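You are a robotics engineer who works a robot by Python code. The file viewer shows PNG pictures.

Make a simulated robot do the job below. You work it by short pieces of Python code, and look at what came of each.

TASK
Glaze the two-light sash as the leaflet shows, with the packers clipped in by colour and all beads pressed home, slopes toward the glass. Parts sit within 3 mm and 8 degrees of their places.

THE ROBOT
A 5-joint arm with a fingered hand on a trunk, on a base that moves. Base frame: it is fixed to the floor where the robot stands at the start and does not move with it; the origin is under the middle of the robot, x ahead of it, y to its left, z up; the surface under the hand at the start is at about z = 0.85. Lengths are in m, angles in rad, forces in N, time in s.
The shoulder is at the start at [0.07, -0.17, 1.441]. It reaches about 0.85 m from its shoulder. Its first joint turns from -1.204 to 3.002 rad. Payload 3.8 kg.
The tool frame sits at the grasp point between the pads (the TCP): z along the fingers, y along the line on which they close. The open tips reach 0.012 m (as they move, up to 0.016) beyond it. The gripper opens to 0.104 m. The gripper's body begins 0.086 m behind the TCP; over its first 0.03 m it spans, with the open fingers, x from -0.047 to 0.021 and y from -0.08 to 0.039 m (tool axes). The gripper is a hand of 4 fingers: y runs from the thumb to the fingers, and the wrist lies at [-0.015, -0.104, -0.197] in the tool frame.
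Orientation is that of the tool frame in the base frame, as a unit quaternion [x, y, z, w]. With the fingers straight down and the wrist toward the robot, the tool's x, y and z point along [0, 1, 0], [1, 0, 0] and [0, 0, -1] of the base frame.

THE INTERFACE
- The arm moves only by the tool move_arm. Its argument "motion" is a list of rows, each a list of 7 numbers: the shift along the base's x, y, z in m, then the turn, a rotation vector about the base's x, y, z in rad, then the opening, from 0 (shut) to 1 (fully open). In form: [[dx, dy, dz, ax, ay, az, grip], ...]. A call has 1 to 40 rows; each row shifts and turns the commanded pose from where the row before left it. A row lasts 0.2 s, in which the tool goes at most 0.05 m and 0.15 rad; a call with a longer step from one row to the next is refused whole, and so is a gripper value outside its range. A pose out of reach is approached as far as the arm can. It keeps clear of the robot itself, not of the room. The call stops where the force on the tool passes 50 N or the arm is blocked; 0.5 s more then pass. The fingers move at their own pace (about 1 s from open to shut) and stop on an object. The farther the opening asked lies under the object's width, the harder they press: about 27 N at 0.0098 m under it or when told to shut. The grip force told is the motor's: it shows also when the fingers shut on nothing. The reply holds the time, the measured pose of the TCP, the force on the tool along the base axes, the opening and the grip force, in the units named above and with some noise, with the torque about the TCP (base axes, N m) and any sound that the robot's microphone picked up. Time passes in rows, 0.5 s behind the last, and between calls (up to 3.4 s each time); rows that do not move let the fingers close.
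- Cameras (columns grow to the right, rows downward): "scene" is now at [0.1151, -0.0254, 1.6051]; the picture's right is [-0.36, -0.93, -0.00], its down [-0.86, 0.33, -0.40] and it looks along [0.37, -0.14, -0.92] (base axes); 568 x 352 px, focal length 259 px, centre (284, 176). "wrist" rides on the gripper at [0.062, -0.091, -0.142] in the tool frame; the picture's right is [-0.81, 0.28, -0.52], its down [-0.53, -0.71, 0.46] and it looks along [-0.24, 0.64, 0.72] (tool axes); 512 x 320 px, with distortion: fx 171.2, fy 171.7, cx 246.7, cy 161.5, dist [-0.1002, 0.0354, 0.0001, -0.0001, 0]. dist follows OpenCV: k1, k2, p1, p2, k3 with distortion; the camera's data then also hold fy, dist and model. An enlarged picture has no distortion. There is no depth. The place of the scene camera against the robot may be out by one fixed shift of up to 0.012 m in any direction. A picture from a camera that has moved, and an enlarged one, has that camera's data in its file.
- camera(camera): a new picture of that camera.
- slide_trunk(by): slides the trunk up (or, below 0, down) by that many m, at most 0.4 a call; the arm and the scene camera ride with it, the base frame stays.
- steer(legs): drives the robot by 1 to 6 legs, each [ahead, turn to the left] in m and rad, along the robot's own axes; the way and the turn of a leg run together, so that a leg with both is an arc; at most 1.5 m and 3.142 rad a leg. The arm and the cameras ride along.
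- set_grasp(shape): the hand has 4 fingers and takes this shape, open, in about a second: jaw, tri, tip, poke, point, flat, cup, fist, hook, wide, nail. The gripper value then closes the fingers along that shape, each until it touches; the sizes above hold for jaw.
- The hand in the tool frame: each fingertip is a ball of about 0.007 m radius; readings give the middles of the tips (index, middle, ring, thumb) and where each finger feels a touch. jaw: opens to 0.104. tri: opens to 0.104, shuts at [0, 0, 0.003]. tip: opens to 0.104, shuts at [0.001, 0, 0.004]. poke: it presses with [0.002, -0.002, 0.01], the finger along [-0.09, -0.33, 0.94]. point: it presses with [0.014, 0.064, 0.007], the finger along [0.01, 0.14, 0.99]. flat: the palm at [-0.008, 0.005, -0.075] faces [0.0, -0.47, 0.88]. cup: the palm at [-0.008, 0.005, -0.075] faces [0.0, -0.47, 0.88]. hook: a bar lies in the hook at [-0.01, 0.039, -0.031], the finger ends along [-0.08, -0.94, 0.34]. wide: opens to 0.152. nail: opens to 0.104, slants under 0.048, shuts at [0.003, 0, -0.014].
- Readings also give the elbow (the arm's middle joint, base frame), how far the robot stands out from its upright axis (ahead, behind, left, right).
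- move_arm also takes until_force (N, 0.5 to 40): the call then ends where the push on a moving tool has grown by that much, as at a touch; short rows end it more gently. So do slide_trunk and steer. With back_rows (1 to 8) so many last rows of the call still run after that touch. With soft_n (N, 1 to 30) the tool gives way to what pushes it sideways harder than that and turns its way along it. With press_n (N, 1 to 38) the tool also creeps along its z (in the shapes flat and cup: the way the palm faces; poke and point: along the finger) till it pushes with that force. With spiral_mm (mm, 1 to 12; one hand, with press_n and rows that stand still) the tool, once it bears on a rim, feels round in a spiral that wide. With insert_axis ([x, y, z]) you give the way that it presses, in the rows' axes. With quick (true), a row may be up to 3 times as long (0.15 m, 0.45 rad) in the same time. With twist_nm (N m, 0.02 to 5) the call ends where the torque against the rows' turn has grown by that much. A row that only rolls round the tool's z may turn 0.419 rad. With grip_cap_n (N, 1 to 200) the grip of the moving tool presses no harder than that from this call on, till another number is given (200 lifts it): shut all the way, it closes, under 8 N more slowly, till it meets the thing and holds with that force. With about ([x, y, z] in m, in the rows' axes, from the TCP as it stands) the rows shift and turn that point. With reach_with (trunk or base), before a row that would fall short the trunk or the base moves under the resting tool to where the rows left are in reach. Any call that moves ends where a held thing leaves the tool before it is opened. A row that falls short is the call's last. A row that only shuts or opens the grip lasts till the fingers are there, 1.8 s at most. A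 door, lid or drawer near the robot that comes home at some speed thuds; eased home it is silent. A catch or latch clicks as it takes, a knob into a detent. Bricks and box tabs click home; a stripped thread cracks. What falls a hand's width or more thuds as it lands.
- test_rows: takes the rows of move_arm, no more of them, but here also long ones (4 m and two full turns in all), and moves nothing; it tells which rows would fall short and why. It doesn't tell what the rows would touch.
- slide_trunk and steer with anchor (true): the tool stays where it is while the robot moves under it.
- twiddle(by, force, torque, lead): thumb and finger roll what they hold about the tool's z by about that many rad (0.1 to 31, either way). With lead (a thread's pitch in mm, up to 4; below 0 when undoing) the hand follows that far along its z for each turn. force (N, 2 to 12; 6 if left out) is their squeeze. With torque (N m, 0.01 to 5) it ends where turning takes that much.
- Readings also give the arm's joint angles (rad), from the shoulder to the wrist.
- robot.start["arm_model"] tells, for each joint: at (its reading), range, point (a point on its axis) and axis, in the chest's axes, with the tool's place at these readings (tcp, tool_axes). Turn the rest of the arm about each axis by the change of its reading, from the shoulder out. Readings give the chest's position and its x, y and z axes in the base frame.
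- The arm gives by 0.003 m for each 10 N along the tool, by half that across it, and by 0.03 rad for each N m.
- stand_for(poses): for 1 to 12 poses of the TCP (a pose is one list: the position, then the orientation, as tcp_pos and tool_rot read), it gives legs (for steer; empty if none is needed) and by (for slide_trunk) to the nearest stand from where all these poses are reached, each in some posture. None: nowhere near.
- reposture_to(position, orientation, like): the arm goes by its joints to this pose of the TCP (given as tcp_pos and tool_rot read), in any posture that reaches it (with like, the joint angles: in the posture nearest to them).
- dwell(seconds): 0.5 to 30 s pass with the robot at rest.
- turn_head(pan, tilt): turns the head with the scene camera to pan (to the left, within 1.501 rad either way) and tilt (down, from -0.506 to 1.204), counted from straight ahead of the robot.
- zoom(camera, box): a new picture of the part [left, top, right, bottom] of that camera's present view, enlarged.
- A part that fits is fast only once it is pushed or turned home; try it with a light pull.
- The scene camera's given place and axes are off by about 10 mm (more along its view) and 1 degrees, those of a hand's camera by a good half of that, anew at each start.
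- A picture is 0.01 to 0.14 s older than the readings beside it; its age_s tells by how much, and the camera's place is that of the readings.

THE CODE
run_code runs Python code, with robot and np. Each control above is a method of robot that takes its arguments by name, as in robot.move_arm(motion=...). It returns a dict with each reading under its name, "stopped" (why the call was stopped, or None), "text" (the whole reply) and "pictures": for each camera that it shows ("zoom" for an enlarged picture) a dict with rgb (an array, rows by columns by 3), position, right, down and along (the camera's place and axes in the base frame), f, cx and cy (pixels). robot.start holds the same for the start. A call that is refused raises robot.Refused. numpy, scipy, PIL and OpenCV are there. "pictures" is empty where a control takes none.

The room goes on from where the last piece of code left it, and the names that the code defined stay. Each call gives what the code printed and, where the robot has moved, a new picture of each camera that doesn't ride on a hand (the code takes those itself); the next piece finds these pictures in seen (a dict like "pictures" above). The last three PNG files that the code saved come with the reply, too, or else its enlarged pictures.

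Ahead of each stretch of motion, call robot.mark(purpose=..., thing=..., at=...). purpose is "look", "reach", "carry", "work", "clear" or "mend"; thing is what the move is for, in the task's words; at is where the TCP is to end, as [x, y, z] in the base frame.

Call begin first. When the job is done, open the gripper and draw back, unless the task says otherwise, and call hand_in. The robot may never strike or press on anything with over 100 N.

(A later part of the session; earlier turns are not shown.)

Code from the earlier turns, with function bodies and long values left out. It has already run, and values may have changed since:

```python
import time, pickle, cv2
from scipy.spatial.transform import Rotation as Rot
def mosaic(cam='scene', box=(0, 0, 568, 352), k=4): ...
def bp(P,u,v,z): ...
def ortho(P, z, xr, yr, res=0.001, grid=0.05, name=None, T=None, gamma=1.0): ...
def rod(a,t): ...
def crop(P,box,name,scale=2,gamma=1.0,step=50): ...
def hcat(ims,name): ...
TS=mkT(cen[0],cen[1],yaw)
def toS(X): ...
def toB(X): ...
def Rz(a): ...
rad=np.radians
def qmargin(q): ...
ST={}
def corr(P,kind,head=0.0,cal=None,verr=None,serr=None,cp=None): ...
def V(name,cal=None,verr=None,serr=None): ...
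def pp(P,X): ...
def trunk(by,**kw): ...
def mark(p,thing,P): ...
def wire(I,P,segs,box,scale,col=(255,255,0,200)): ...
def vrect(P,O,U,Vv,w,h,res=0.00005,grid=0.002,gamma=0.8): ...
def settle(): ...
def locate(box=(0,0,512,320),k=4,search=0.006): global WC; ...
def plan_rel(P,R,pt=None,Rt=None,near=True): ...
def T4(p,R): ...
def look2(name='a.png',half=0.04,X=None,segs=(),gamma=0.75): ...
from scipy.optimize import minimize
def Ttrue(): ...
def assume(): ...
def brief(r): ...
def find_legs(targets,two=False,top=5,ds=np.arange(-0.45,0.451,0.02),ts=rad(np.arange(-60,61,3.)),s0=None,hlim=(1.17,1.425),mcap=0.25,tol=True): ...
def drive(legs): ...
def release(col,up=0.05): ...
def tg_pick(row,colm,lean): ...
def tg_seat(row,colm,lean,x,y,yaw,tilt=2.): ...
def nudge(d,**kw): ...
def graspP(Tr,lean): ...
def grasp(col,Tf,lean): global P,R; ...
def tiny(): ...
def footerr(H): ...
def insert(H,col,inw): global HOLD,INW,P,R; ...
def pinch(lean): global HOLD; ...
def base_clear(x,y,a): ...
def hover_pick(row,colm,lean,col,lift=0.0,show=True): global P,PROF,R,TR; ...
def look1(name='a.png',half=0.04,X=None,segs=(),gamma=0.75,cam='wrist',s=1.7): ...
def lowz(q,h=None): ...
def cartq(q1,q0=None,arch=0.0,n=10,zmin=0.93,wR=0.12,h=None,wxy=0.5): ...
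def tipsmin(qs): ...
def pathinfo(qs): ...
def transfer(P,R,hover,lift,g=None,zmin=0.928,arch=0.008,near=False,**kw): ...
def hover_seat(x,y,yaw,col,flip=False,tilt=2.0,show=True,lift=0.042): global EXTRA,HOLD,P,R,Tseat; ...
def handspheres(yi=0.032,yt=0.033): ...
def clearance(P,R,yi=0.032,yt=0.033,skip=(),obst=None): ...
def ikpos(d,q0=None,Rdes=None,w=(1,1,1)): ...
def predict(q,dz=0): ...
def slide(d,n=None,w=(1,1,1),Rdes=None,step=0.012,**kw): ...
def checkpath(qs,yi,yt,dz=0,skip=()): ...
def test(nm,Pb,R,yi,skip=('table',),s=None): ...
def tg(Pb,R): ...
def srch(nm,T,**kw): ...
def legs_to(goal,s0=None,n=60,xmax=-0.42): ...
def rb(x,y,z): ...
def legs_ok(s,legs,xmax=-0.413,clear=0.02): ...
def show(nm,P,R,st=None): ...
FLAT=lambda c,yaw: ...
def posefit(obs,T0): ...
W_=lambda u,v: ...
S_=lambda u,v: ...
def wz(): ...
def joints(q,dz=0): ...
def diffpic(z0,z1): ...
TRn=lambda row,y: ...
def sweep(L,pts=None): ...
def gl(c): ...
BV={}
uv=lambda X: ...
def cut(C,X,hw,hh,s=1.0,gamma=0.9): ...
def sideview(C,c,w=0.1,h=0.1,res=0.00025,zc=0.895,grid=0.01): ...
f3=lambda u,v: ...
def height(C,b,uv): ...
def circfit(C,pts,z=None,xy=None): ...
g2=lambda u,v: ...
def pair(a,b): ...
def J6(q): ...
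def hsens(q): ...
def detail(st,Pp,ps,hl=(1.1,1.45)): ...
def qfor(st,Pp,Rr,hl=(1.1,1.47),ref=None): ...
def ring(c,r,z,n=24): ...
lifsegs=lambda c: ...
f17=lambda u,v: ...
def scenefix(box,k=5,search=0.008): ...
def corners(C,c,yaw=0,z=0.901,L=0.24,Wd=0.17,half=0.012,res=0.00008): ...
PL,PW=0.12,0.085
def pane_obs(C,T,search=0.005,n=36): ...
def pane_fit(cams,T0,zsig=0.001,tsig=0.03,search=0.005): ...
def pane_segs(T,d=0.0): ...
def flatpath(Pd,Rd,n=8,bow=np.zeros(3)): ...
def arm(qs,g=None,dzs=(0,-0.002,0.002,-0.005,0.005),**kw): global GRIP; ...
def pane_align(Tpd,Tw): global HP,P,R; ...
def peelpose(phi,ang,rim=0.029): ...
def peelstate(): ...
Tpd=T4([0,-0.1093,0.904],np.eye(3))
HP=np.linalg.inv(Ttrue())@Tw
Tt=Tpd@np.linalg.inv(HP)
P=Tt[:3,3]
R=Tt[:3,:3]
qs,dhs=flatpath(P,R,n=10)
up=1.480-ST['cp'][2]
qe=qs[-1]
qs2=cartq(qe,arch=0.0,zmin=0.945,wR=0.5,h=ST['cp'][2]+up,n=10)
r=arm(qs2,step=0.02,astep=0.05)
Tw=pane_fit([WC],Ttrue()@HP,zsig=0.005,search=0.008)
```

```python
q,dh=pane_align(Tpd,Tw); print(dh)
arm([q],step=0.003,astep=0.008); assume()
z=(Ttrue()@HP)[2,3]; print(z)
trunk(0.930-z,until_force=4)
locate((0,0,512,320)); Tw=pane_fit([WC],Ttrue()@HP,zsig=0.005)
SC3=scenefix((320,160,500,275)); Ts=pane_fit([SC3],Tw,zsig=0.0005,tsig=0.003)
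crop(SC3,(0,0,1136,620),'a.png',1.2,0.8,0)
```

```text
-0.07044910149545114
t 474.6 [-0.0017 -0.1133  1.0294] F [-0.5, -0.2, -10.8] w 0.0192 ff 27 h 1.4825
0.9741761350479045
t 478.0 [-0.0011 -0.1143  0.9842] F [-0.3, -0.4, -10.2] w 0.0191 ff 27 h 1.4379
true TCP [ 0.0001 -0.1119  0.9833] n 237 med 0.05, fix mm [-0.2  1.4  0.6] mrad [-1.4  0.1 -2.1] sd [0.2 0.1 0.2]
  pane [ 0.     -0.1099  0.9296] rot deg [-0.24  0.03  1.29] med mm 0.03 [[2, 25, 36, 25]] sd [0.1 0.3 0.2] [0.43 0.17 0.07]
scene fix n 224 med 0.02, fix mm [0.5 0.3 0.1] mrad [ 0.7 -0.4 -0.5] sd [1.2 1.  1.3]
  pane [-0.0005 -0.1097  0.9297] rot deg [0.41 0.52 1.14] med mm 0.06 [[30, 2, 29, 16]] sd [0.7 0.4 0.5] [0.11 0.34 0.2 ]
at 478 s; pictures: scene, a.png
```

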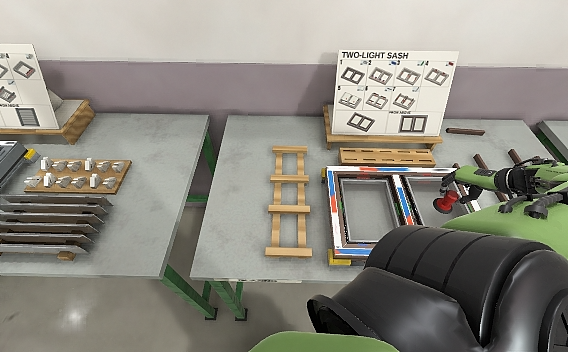

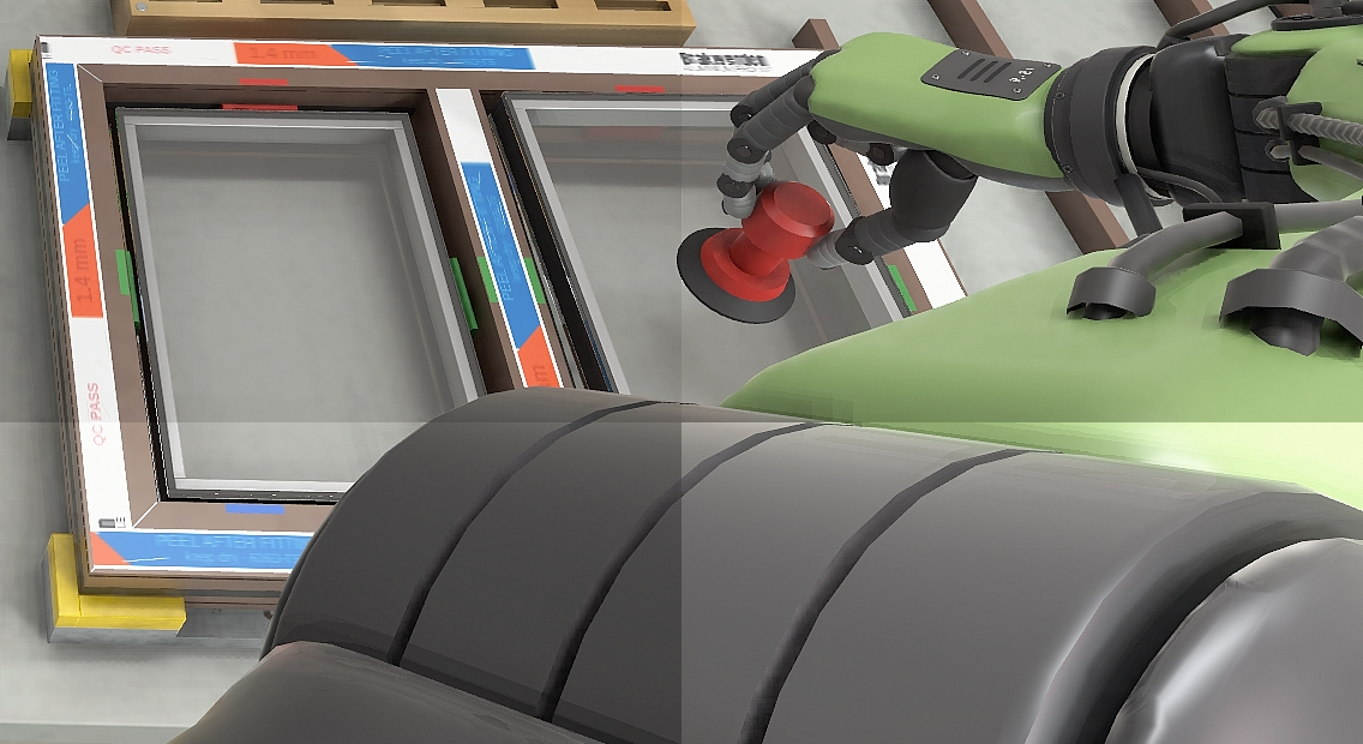

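```python
HP=np.linalg.inv(Ttrue())@Tw
for it in range(3):
    assume(); z=(Ttrue()@HP)[2,3]; print('pane top',z)
    if z<0.9065: break
    r=trunk(0.904-z-0.006,until_force=15); print(r['torque'],r.get('heard'))
locate((0,0,512,320)); Tw=pane_fit([WC],Ttrue()@HP,zsig=0.005)
crop(WC,(0,350,1300,1236),'a.png',0.9,0.8,0)
```

```text
pane top 0.9296427634778804
t 480.7 [ 0.0006 -0.1132  0.961 ] F [0.9, 2.1, -6.8] w 0.0197 ff 27 h 1.4115 the force on the tool changed by as much as was asked; the c
[-0.02, 0.04, 0.02] None
pane top 0.9046410955480194
true TCP [ 0.001  -0.1117  0.9584] n 207 med 0.06, fix mm [-0.3  1.   0.7] mrad [ 0.3 -0.5 -1. ] sd [0.2 0.1 0.1]
  pane [ 0.0006 -0.1092  0.905 ] rot deg [-1.36 -0.28 -0.24] med mm 0.04 [[1, 26, 36, 28]] sd [0.1 0.3 0.2] [0.54 0.16 0.07]
at 481 s; pictures: scene, a.png
```

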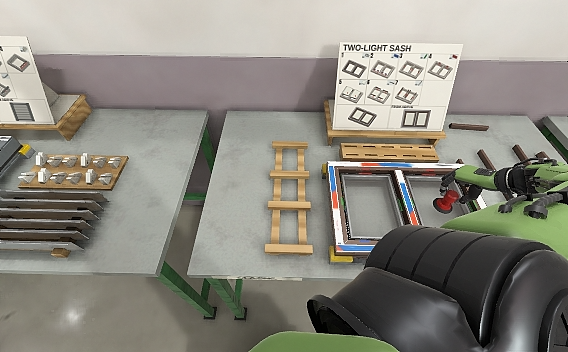

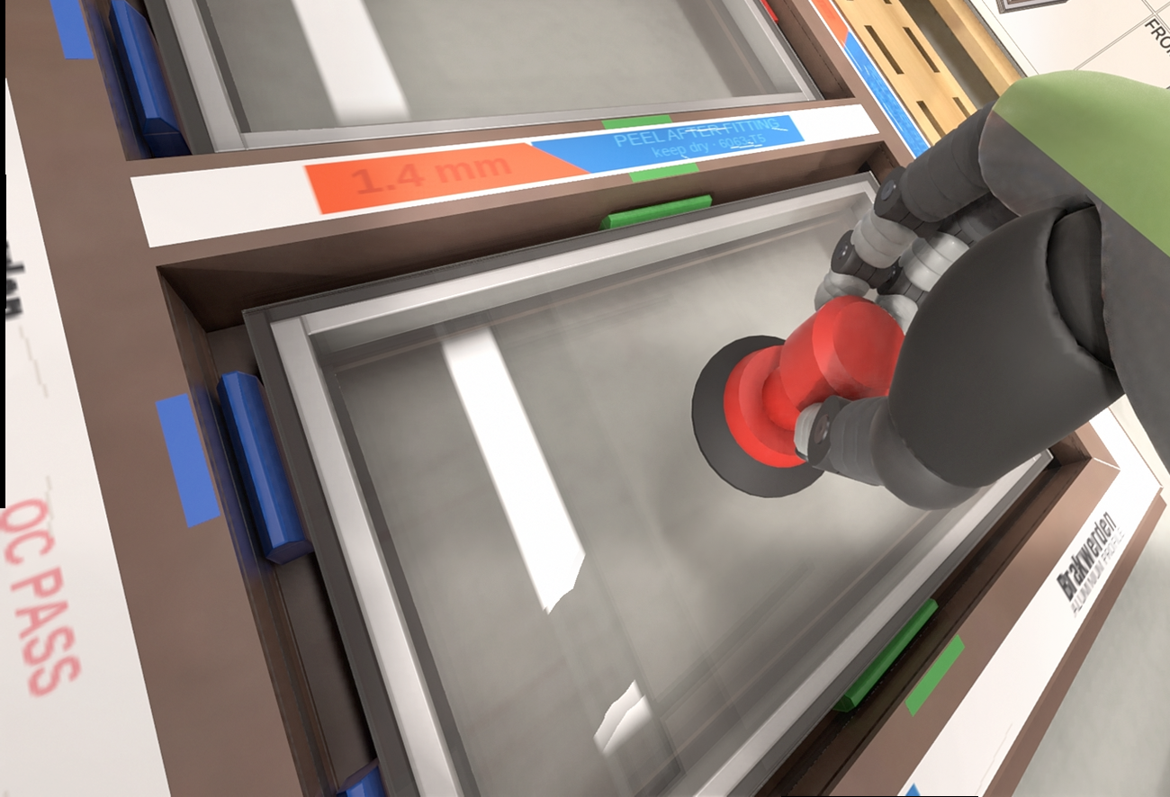

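```python
mark('work','suction lifter, peeled off the pane',ST['pt'])
r=trunk(-0.009); assume(); print(ST['pt'],r['torque']); HP=np.linalg.inv(Ttrue())@T4([0.0006,-0.1092,0.9042],np.eye(3))
def peelpose(phi,ang,rim=0.029):
    d=np.array([np.cos(rad(phi)),np.sin(rad(phi)),0]); piv=(Ttrue()@HP)[:3,3]+rim*d
    Q=rod(np.cross([0,0,1.],d),rad(ang)); return piv+Q@(ST['pt']-piv),Q@ST['Rt']
for phi in range(160,320,10):
    try:
        o=[plan_rel(*peelpose(phi,a,0.015)) for a in (6,12,18)]; print(phi,[round(float(x[1])*1000,1) for x in o],round(qmargin(o[-1][0]),2))
    except RuntimeError: print(phi,'no')
tiny()
```

```text
t 481.6 [ 0.0007 -0.1134  0.9583] F [-3.2, 1.7, 14.3] w 0.0196 ff 27 h 1.4012
[ 0.0014 -0.1123  0.9576] [-0.06, 0.15, 0.09]
160 [35.4, 67.7, 95.8] 0.03
170 [31.7, 59.7, 81.6] -0.04
180 [26.8, 49.3, 63.9] -0.1
190 [21.0, 36.7, 43.4] -0.14
200 no
210 no
220 no
230 no
240 no
250 no
260 no
270 no
280 no
290 no
300 no
310 no
at 482 s; pictures: scene, a.png
```

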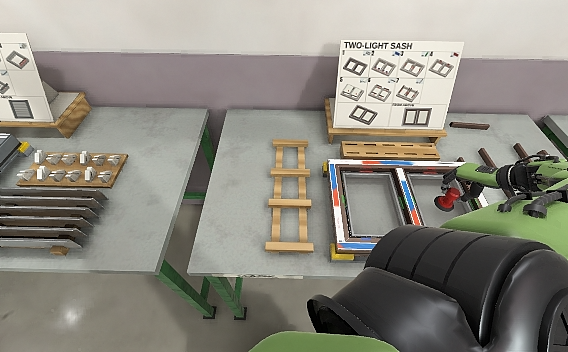

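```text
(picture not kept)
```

```python
for phi in range(-40,160,10):
    try:
        o=[plan_rel(*peelpose(phi,a,0.015)) for a in (6,12,18)]; print(phi,[round(float(x[1])*1000,1) for x in o],round(qmargin(o[-1][0]),2))
    except RuntimeError: print(phi,'no')
tiny()
```

```text
-40 no
-30 no
-20 [-37.6, -86.4, -172.3] -0.2
-10 [-32.8, -73.7, -133.6] -0.07
0 [-27.3, -59.8, -102.6] 0.03
10 no
20 no
30 no
40 no
50 no
60 no
70 [17.5, 28.2, 33.8] 0.04
80 [22.9, 37.9, 46.1] 0.09
90 [27.8, 47.1, 58.8] 0.16
100 [31.9, 55.6, 72.4] 0.24
110 [35.3, 63.3, 86.3] 0.32
120 [37.7, 69.5, 98.7] 0.4
130 [39.0, 73.4, 107.0] 0.31
140 [39.1, 74.6, 109.4] 0.21
150 [37.9, 72.7, 105.4] 0.11
at 482 s; pictures: a.png
```

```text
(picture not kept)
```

```python
def peelq(phi,s,lat=0.017,ang=11,dz=0.001):
    d=np.array([np.cos(rad(phi)),np.sin(rad(phi)),0]); Rd=rod(np.cross([0,0,1.],d),rad(ang*s))@ST['Rt']
    q=ikpos(s*(lat*d+[0,0,dz]),Rdes=Rd,w=(1,1,0.7)); p,Rr=predict(q)
    return q,p-ST['pt'],np.degrees(Rot.from_matrix(Rr@ST['Rt'].T).as_rotvec()),np.degrees(Rot.from_matrix(Rr@Rd.T).magnitude())
for phi in list(range(10,70,10))+list(range(180,260,10)):
    q,dp,rv,e=peelq(phi,1); print(phi,np.round(dp*1000,1),np.round(rv,1),round(e,1),np.round(q,2),round(qmargin(q),2))
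tiny()
```

```text
10 [16.7  3.   1. ] [-5.6  6.  -5.8] 8.4 [-1.01  1.36  0.78  0.7   1.47] 0.15
20 [15.9  5.8  1. ] [-6.6  6.7 -4.2] 6.3 [-1.03  1.38  0.8   0.7   1.46] 0.12
30 [14.7  8.5  1. ] [-7.4  7.2 -2.6] 4.0 [-1.05  1.4   0.81  0.7   1.45] 0.1
40 [13.  10.9  1. ] [-7.8  7.6 -1. ] 1.5 [-1.06  1.4   0.82  0.71  1.43] 0.09
50 [10.9 13.   1. ] [-7.9  7.7  0.7] 1.1 [-1.06  1.41  0.82  0.72  1.41] 0.09
60 [ 8.5 14.7  1. ] [-7.7  7.4  2.4] 3.6 [-1.06  1.4   0.82  0.74  1.38] 0.09
180 [-17.  -0.   1.] [ 4.5 -9.3  6.5] 8.1 [-0.72  1.14  0.45  1.16  1.06] 0.0
190 [-16.7  -3.    1. ] [ 5.2 -9.6  4.8] 5.9 [-0.7   1.13  0.43  1.17  1.08] -0.02
200 [-16.   -5.8   1. ] [ 5.7 -9.6  2.9] 3.6 [-0.69  1.12  0.41  1.17  1.1 ] -0.04
210 [-14.7  -8.5   1. ] [ 6.2 -9.3  1. ] 1.2 [-0.68  1.12  0.4   1.16  1.13] -0.05
220 [-13.  -10.9   1. ] [ 6.5 -8.7 -0.9] 1.1 [-0.68  1.12  0.4   1.15  1.16] -0.05
230 [-10.9 -13.    1. ] [ 6.6 -7.9 -2.8] 3.4 [-0.68  1.13  0.4   1.13  1.19] -0.05
240 [ -8.5 -14.7   1. ] [ 6.7 -7.  -4.5] 5.5 [-0.69  1.13  0.41  1.1   1.23] -0.04
250 [ -5.8 -15.9   1. ] [ 6.6 -6.  -6.1] 7.5 [-0.7   1.14  0.43  1.07  1.26] -0.02
at 482 s; pictures: a.png
```

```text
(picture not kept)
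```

```python
T_UP=Ttrue(); qs=[peelq(215,s)[0] for s in (0.25,0.5,0.75,1.0)]; qmore=[peelq(215,s)[0] for s in (1.15,1.3)]
r=arm(qs,step=0.003,astep=0.03); print(r['torque'],r.get('heard'),r.get('touch'))
locate((0,0,512,320)); Tw=pane_fit([WC],T4([0.0006,-0.1092,0.9042],np.eye(3)),zsig=0.005)
print(np.round(np.degrees(Rot.from_matrix(ST['Rt']@T_UP[:3,:3].T).as_rotvec()),1),ST['pt']-T_UP[:3,3])
cs=look2('a.png',X=[0,-0.109,0.925],segs=lifsegs(np.array([0,-0.1095,0.9042])),half=0.055)
```

```text
t 483.7 [-0.0091 -0.1183  0.9601] F [8.3, 7.4, 10.6] w 0.0230 ff 27 h 1.4008
[0.02, 0.01, 0.06] None [[0.0059, 0.0169, 0.0031], [-0.0074, 0.0158, 0.0041], None, [-0.0003, -0.0152, 0.0015]]
true TCP [-0.0079 -0.1173  0.959 ] n 215 med 0.05, fix mm [-0.2  0.8 -0.6] mrad [-2.6  0.2 -2.3] sd [0.2 0.2 0.2]
  pane [-0.0007 -0.1094  0.9056] rot deg [-1.5  -0.26  0.01] med mm 0.02 [[2, 25, 36, 26]] sd [0.1 0.4 0.4] [0.7  0.15 0.09]
[ 6.3 -9.   0.4] [-0.0093 -0.005   0.0014]
at 484 s; pictures: scene, a.png
```

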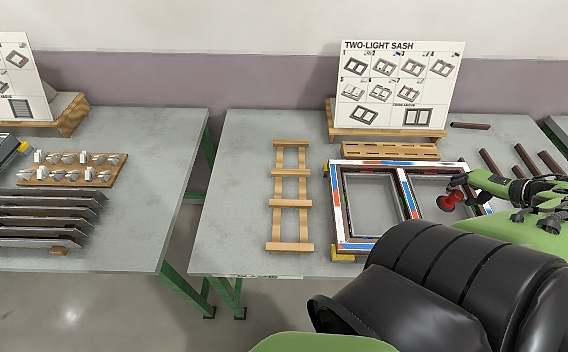

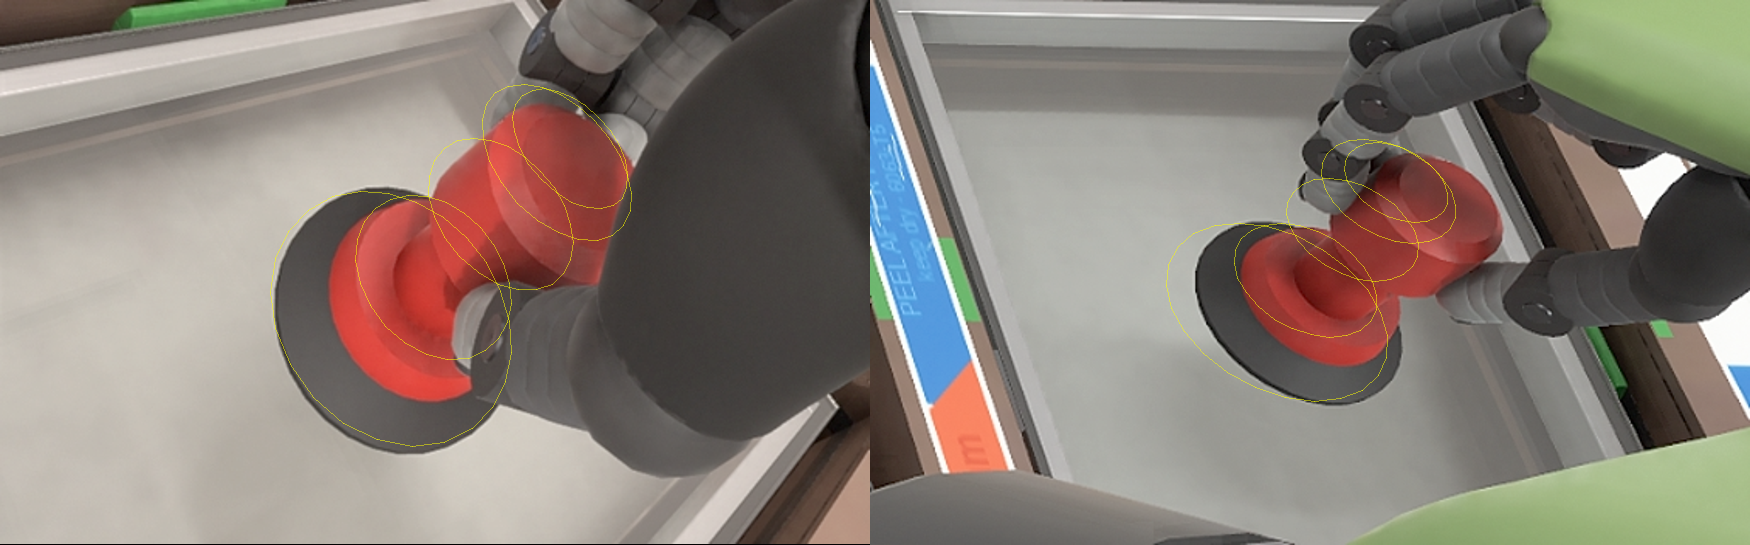

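```python
qs=[peelq(215,s,lat=0.009,ang=5,dz=0.0005)[0] for s in (0.5,1.0)]; print(np.round(qs[-1],2))
r=arm(qs,step=0.003,astep=0.03); print(r['torque'],r.get('heard'),r.get('touch'))
locate((0,0,512,320)); Tw=pane_fit([WC],T4([0.0,-0.1092,0.9042],np.eye(3)),zsig=0.005)
cs=look2('a.png',X=[0,-0.109,0.925],segs=lifsegs(np.array([0,-0.1095,0.9042])),half=0.055)
```

```text
[-0.58  1.08  0.27  1.26  1.09]
t 485.1 [-0.0193 -0.1256  0.9616] F [6.5, 2.0, 15.7] w 0.0230 ff 27 h 1.4015
[0.09, -0.19, 0.0] None [[0.0084, 0.0188, 0.0041], [-0.0063, 0.0174, 0.0046], None, [0.0018, -0.014, 0.002]]
true TCP [-0.0161 -0.1244  0.9603] n 202 med 0.06, fix mm [-0.6 -0.5 -0.1] mrad [-0.5 -1.8 -1.1] sd [0.2 0.2 0.2]
  pane [-0.0027 -0.1181  0.9007] rot deg [12.   -0.26  0.06] med mm 0.01 [[0, 23, 33, 25]] sd [0.3 1.4 0.2] [1.88 0.16 0.08]
at 485 s; pictures: scene, a.png
```

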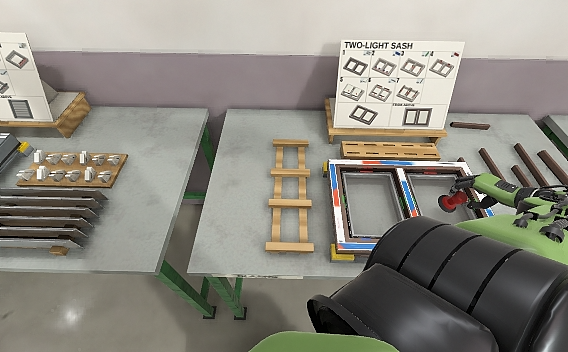

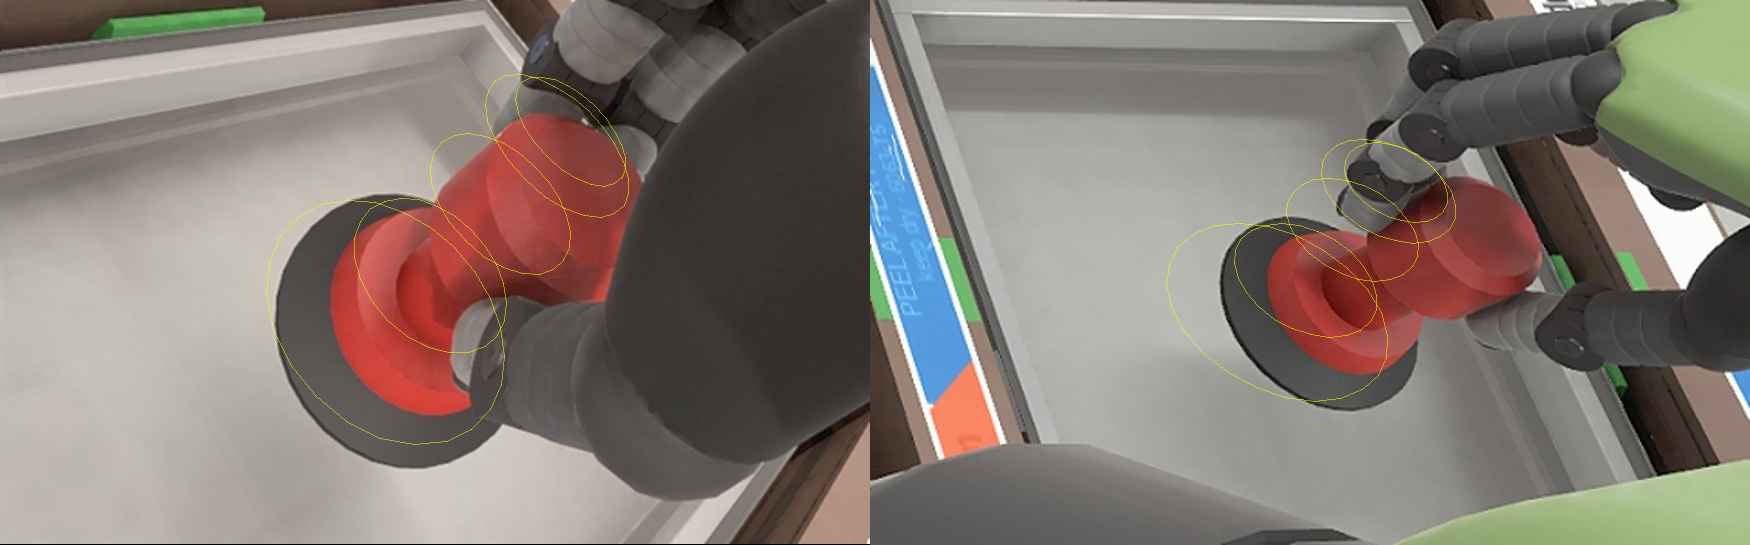

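```python
mark('clear','suction lifter off the pane',ST['pt']+[0,0,0.02])
r=trunk(0.02); print(r['torque'],r.get('touch'))
locate((0,0,512,320)); SC3=scenefix((320,150,500,265))
Ts=pane_fit([SC3,WC],T4([0.0,-0.1092,0.9042],np.eye(3)),zsig=0.003,tsig=0.02)
Tl=pane_fit([SC3,WC],T4([0.0,0.1092,0.9042],np.eye(3)),zsig=0.003,tsig=0.02)
crop(SC3,(0,0,1136,620),'a.png',1.2,0.8,0)
```

```text
t 486.1 [-0.0219 -0.1283  0.9699] F [-0.7, 0.1, -0.9] w 0.0209 ff 27 h 1.4201
[0.01, 0.0, -0.03] [[0.0079, 0.0156, 0.004], [-0.0058, 0.0145, 0.0025], None, [0.0014, -0.0159, 0.0032]]
true TCP [-0.0212 -0.1253  0.9691] n 218 med 0.05, fix mm [-1.5  0.8 -0.7] mrad [-1.   0.1 -1.3] sd [0.1 0.2 0.2]
scene fix n 243 med 0.02, fix mm [0.2 0.6 0.3] mrad [ 0.6 -0.4 -0.5] sd [1.1 1.  1.3]
  pane [-0.0009 -0.1097  0.9044] rot deg [-0.14  0.16  0.2 ] med mm 0.20 [[36, 0, 23, 9], [2, 11, 36, 22]] sd [0.2 0.1 0.1] [0.14 0.09 0.09]
  pane [0.0004 0.1092 0.9049] rot deg [-0.4   0.25 -0.15] med mm 0.13 [[36, 19, 36, 27], [0, 21, 12, 0]] sd [0.1 0.1 0.1] [0.09 0.06 0.06]
at 486 s; pictures: scene, a.png
```

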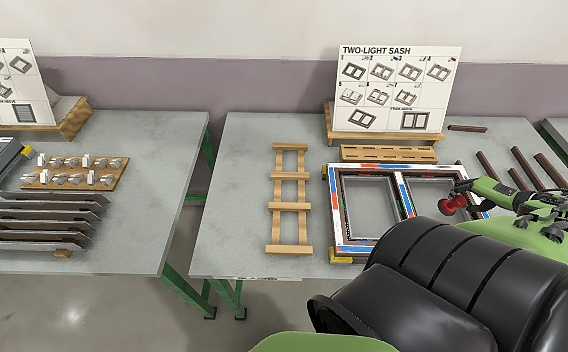

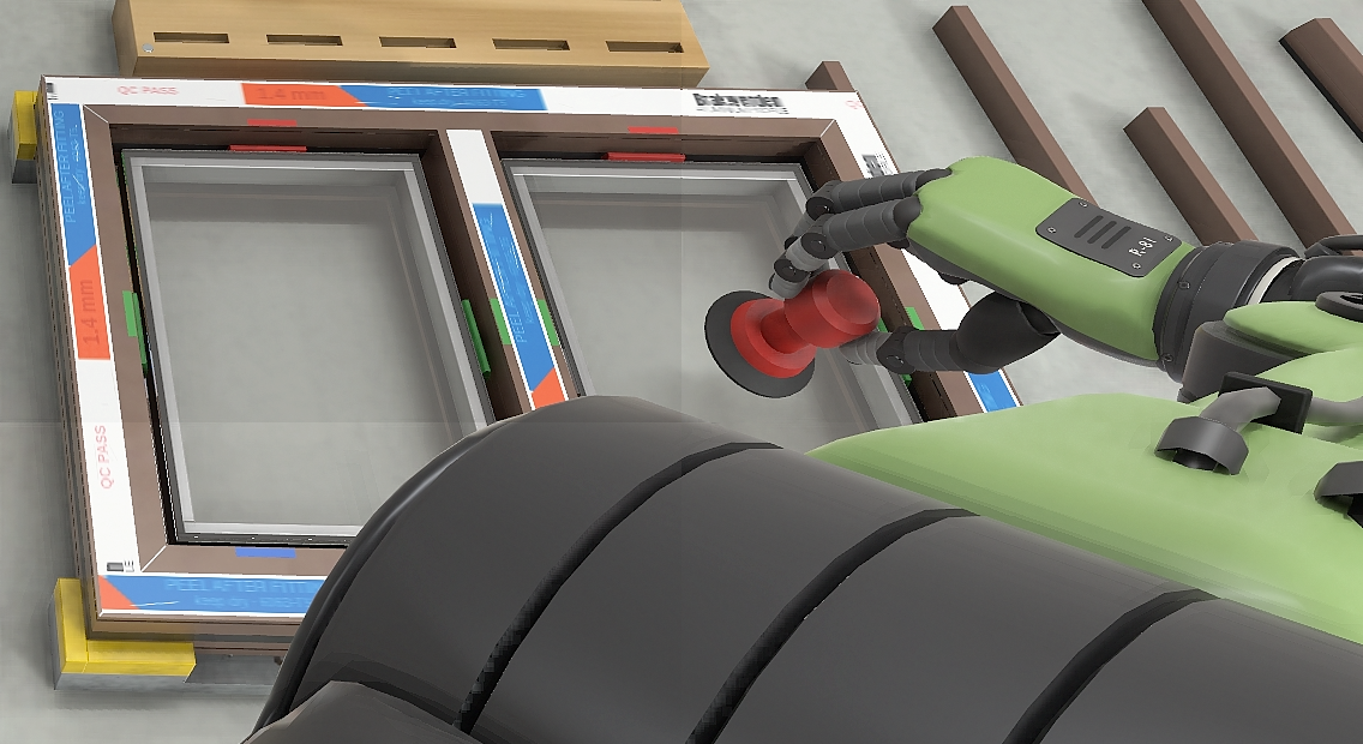

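```python
BV['b4']=corr(mosaic(box=(420,110,568,250),k=5),'s',ST['th'])
ims=[ortho(BV[k],0.866,(-0.24,0.50),(-0.72,-0.22),res=0.0009,grid=0.05,T=TS,gamma=0.8) for k in ('b1','b2','b3')]
hcat(ims,'a.png')
ims=[ortho(C,0.866,(-0.24,0.50),(-0.72,-0.22),res=0.0009,grid=0.05,T=TS,gamma=0.8) for C in (V('M1'),V('M3'),BV['b4'])]
hcat(ims,'b.png')
for k,C in list(BV.items())+[(k,V(k)) for k in ('M1','M2','M3')]: print(k,np.round(toS(C['position']),3))
```

```text
b1 [-0.406  0.058  1.423]
b2 [-0.406  0.058  1.669]
b3 [-0.416 -0.015  1.665]
b4 [-0.438  0.381  1.613]
M1 [-0.261  0.053  1.647]
M2 [-0.283  0.075  1.619]
M3 [-0.287  0.008  1.642]
at 486 s; pictures: a.png, b.png
```

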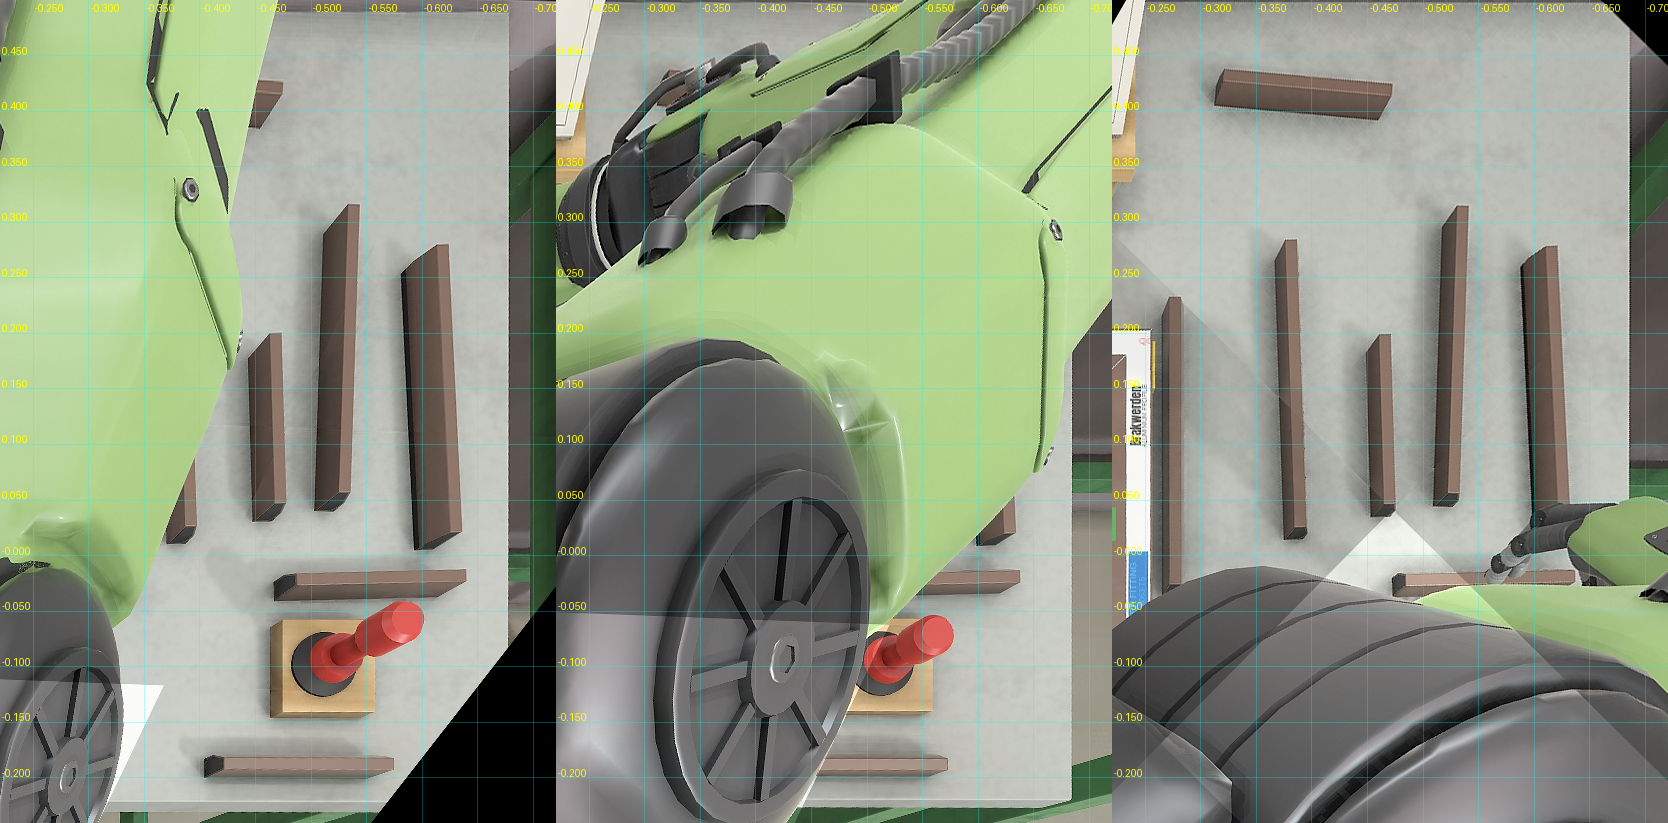

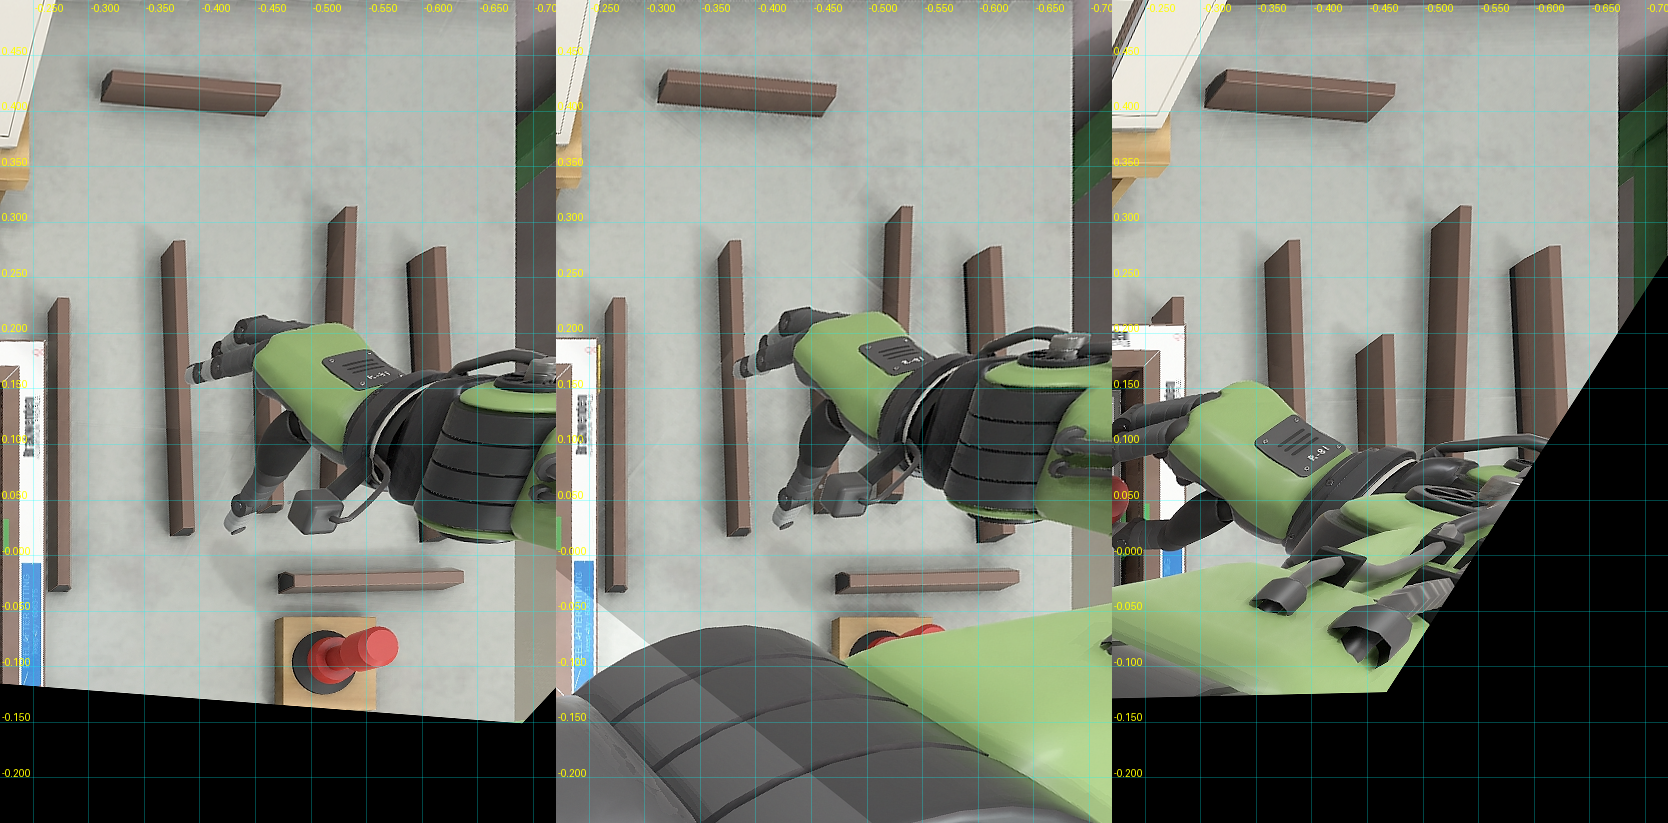

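```python
C=BV['b1']
def endview(C,uvfoot,U,res=0.00006,w=0.036,h=0.032,sh=0.008):
    O=toS(bp(C,*uvfoot,0.85)); print(np.round(O,4)); U=np.array(U,float)
    return vrect(C,O+U*sh+[0,0,0.012],U,[0,0,1],w,h,res=res,grid=0.002,gamma=0.55)
a=endview(C,(584,462),[0.02,-1,0]); b=endview(C,(738,870),[1,0,0]); c=endview(C,(868,491),[0.05,-1,0])
hcat([a,b,c],'a.png')
hcat([crop(C,(570,420,640,475),None,8,0.55,10),crop(C,(705,815,775,875),None,8,0.55,10),crop(C,(855,445,930,500),None,8,0.55,10)],'b.png')
```

```text
[ 0.044  -0.4615  0.85  ]
[-0.1937 -0.417   0.85  ]
[ 0.0173 -0.6122  0.85  ]
at 486 s; pictures: a.png, b.png
```

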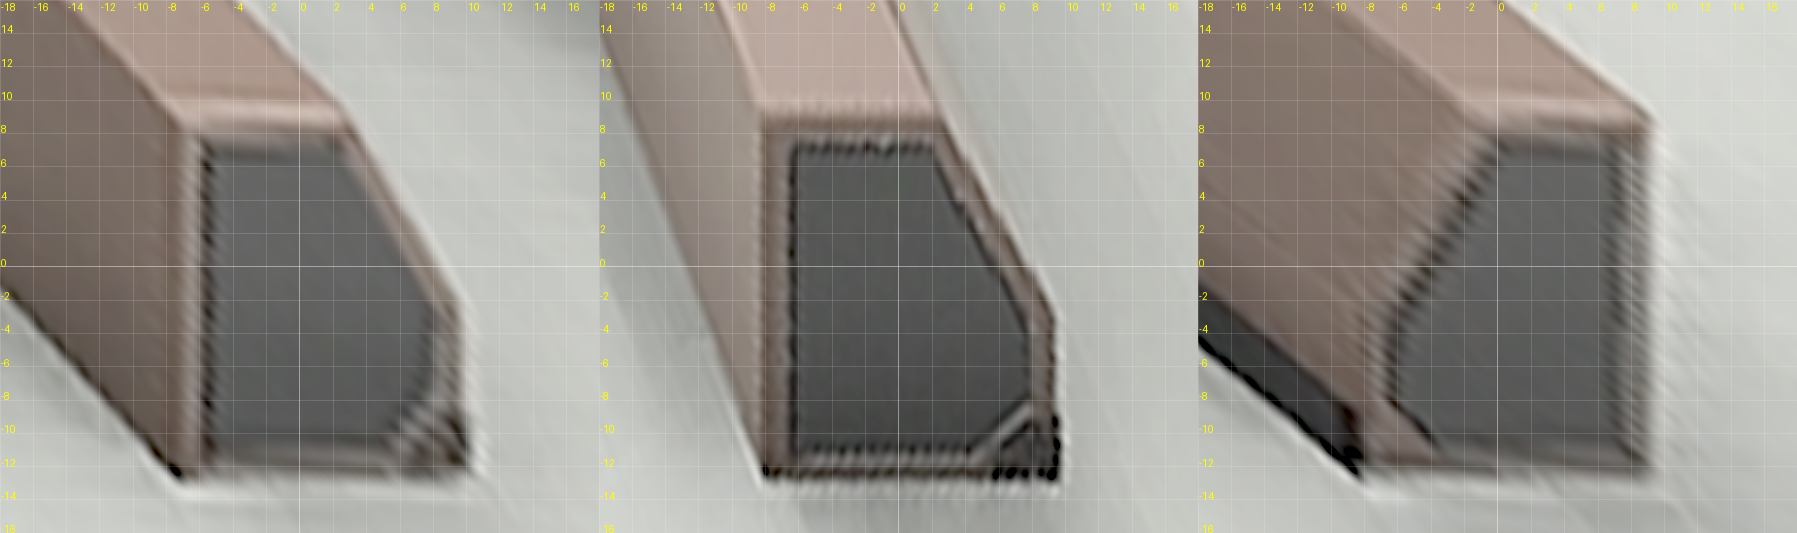

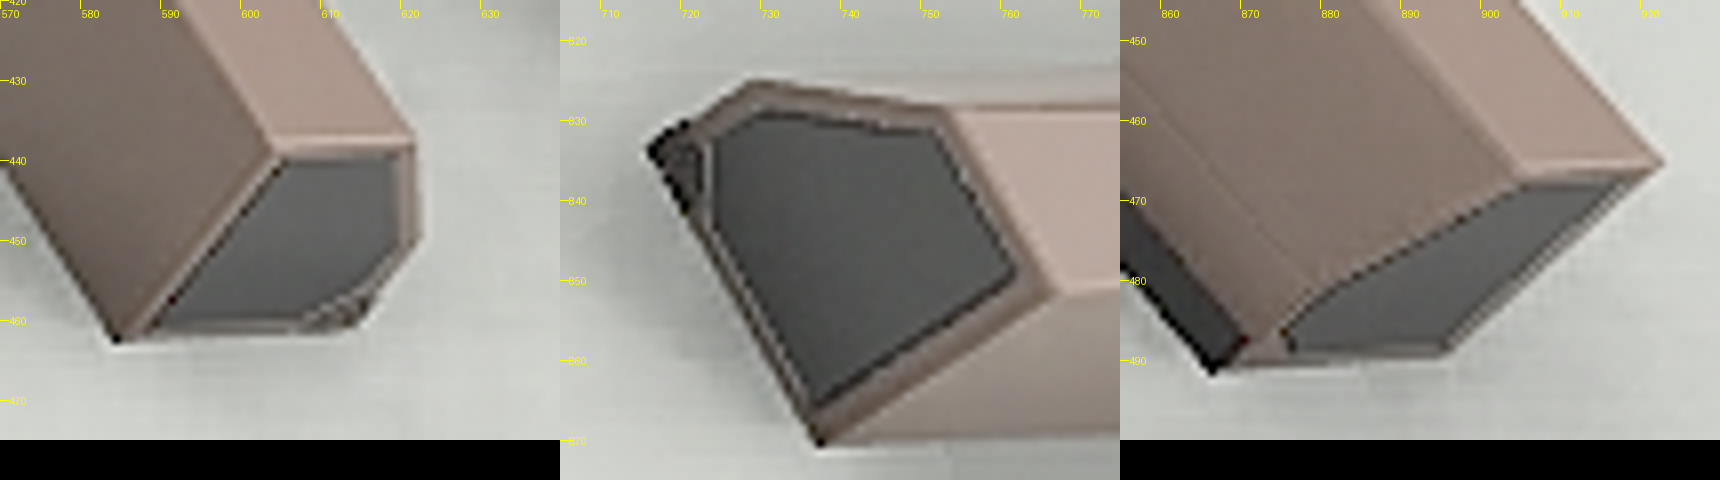

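```python
BW,BH,BT,BF=0.017,0.021,0.0103,0.0095
BPROF=np.array([(0,0),(0,BH),(BT,BH),(BW,BF),(BW,0)])
def beadT(x,y,nyaw,z=0.85): return T4([x,y,z],Rz(rad(nyaw-90)))     # local y = from the back to the slope side
def bead_segs(T,Ln):
    f=lambda a,p:(T@[a,p[0],p[1],1])[:3]; S=[(f(-Ln/2,p),f(Ln/2,p)) for p in BPROF]
    for a in (-Ln/2,Ln/2): S+=[(f(a,p),f(a,q_)) for p,q_ in zip(BPROF,np.roll(BPROF,-1,0))]
    return S
def bead_score(cams,T,Ln,blur):
    tot=0; n=0
    for C in cams:
        key=('G',blur)
        if key not in C:
            im=np.asarray(C['rgb']).astype(np.float32); C[key]=cv2.GaussianBlur(im,(0,0),blur)
        G_=C[key]; cam=(np.linalg.inv(T)@np.r_[toS(C['position']),1])[:3]
        nrm=[(0,-1,0),(0,0,1),(0,0.864,0.504),(0,1,0),(0,0,-1)]; vis=[np.dot(nrm[i],cam-[0,*BPROF[i]])>0 for i in range(5)]; ev={1:cam[0]>Ln/2,-1:cam[0]<-Ln/2}
        A=[];B=[]
        for i in range(5):
            if vis[i] or vis[i-1]: A.append([-Ln/2,*BPROF[i]]); B.append([Ln/2,*BPROF[i]])
        nl=len(A)
        for sg in (1,-1):
            for i in range(5):
                if vis[i] or ev[sg]: A.append([sg*Ln/2,*BPROF[i]]); B.append([sg*Ln/2,*BPROF[(i+1)%5]])
        for j,(a,b) in enumerate(zip(A,B)):
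            m=24 if j<nl else 5; X=np.array(a)+np.outer(np.linspace(0.08,0.92,m),np.subtract(b,a)); uv=pp(C,toB(X@T[:3,:3].T+T[:3,3]))-0.5
            d=uv[-1]-uv[0]; nn=np.array([d[1],-d[0]])/(np.linalg.norm(d)+1e-9)*blur*1.2
            f=lambda u:cv2.remap(G_,u[:,0:1].astype(np.float32),u[:,1:2].astype(np.float32),cv2.INTER_LINEAR)[:,0]
            tot+=np.sum(np.tanh(np.linalg.norm(f(uv+nn)-f(uv-nn),axis=1)/70))
    return tot
def bead_fit(cams,T0,Ln,free_len=False,blurs=(3,1.2)):
    TT=lambda x:T0@T4([x[0]*1e-3,x[1]*1e-3,0],Rz(x[2]*0.01)); x=np.zeros(4)
    for bl in blurs:
        if bl==blurs[0]: x=max(([a,b,c,0] for a in (-4,-2,0,2,4) for b in (-4,-2,0,2,4) for c in (-2,0,2)),key=lambda x:bead_score(cams,TT(x),Ln,bl))
        x=minimize(lambda x:-bead_score(cams,TT(x),Ln+x[3]*1e-3*free_len,bl),x,method='Nelder-Mead',options=dict(initial_simplex=np.array(x)+np.r_[np.zeros((1,4)),0.7*np.eye(4)],xatol=0.03,fatol=0.01)).x
    T=TT(x); L_=Ln+x[3]*1e-3*free_len; print('  bead',np.round(T[:3,3],4),'n-yaw %.2f'%np.degrees(np.arctan2(T[1,1],T[0,1])),'len %.4f'%L_,'moved',np.round(x,1)); return T,L_
LS,LLn=0.152,0.2555
B0={'L1':(0.096,-0.2695,-90,LLn),'L2':(0.151,-0.374,-88,LLn),'S1':(0.120,-0.460,-89,LS),'L3':(0.181,-0.523,-92,LLn),'L4':(0.144,-0.6235,93,LLn),'S2':(-0.028,-0.555,1,LS),'S3':(-0.1935,-0.493,0,LS),'S4':(0.416,-0.393,-4.5,LS)}
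VM1,VM3=V('M1'),V('M3')
use={'L1':[VM1,VM3],'L2':[BV['b3'],VM1],'S1':[BV['b3'],BV['b1']],'L3':[BV['b3'],BV['b1']],'L4':[BV['b1'],BV['b3']],'S2':[BV['b1'],VM1],'S3':[BV['b1']],'S4':[BV['b3'],VM1,VM3]}
BEAD={}
for k,(x,y,a,Ln) in B0.items():
    print(k,end=''); BEAD[k]=bead_fit(use[k],beadT(x,y,a),Ln,True)
ims=[]
for C in (BV['b3'],BV['b1']):
    I=crop(C,(0,0,9999,9999),None,0.8,0.8,0); ims.append(wire(I,C,sum([bead_segs(*BEAD[k]) for k in BEAD],[]),(0,0),0.8,col=(255,255,0,120)))
hcat(ims,'a.png')
```

```text
L1  bead [ 0.1009 -0.2692  0.85  ] n-yaw -89.91 len 0.2574 moved [-4.9 -0.3  0.2  1.9]
L2  bead [ 0.1519 -0.377   0.85  ] n-yaw -88.32 len 0.2578 moved [-0.8  3.1 -0.6  2.3]
S1  bead [ 0.1194 -0.4594  0.85  ] n-yaw -89.05 len 0.1526 moved [ 0.6 -0.6 -0.1  0.6]
L3  bead [ 0.1818 -0.523   0.85  ] n-yaw -91.79 len 0.2575 moved [-0.8 -0.   0.4  2. ]
L4  bead [ 0.1461 -0.6225  0.85  ] n-yaw 92.76 len 0.2574 moved [ 2.2  0.9 -0.4  1.9]
S2  bead [-0.028  -0.5569  0.85  ] n-yaw 1.33 len 0.1521 moved [ 1.9 -0.   0.6  0.1]
S3  bead [-0.1944 -0.4922  0.85  ] n-yaw -0.18 len 0.1519 moved [-0.8 -0.9 -0.3 -0.1]
S4  bead [ 0.4154 -0.3927  0.85  ] n-yaw -5.11 len 0.1515 moved [-0.3 -0.6 -1.1 -0.5]
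at 486 s; pictures: a.png
```

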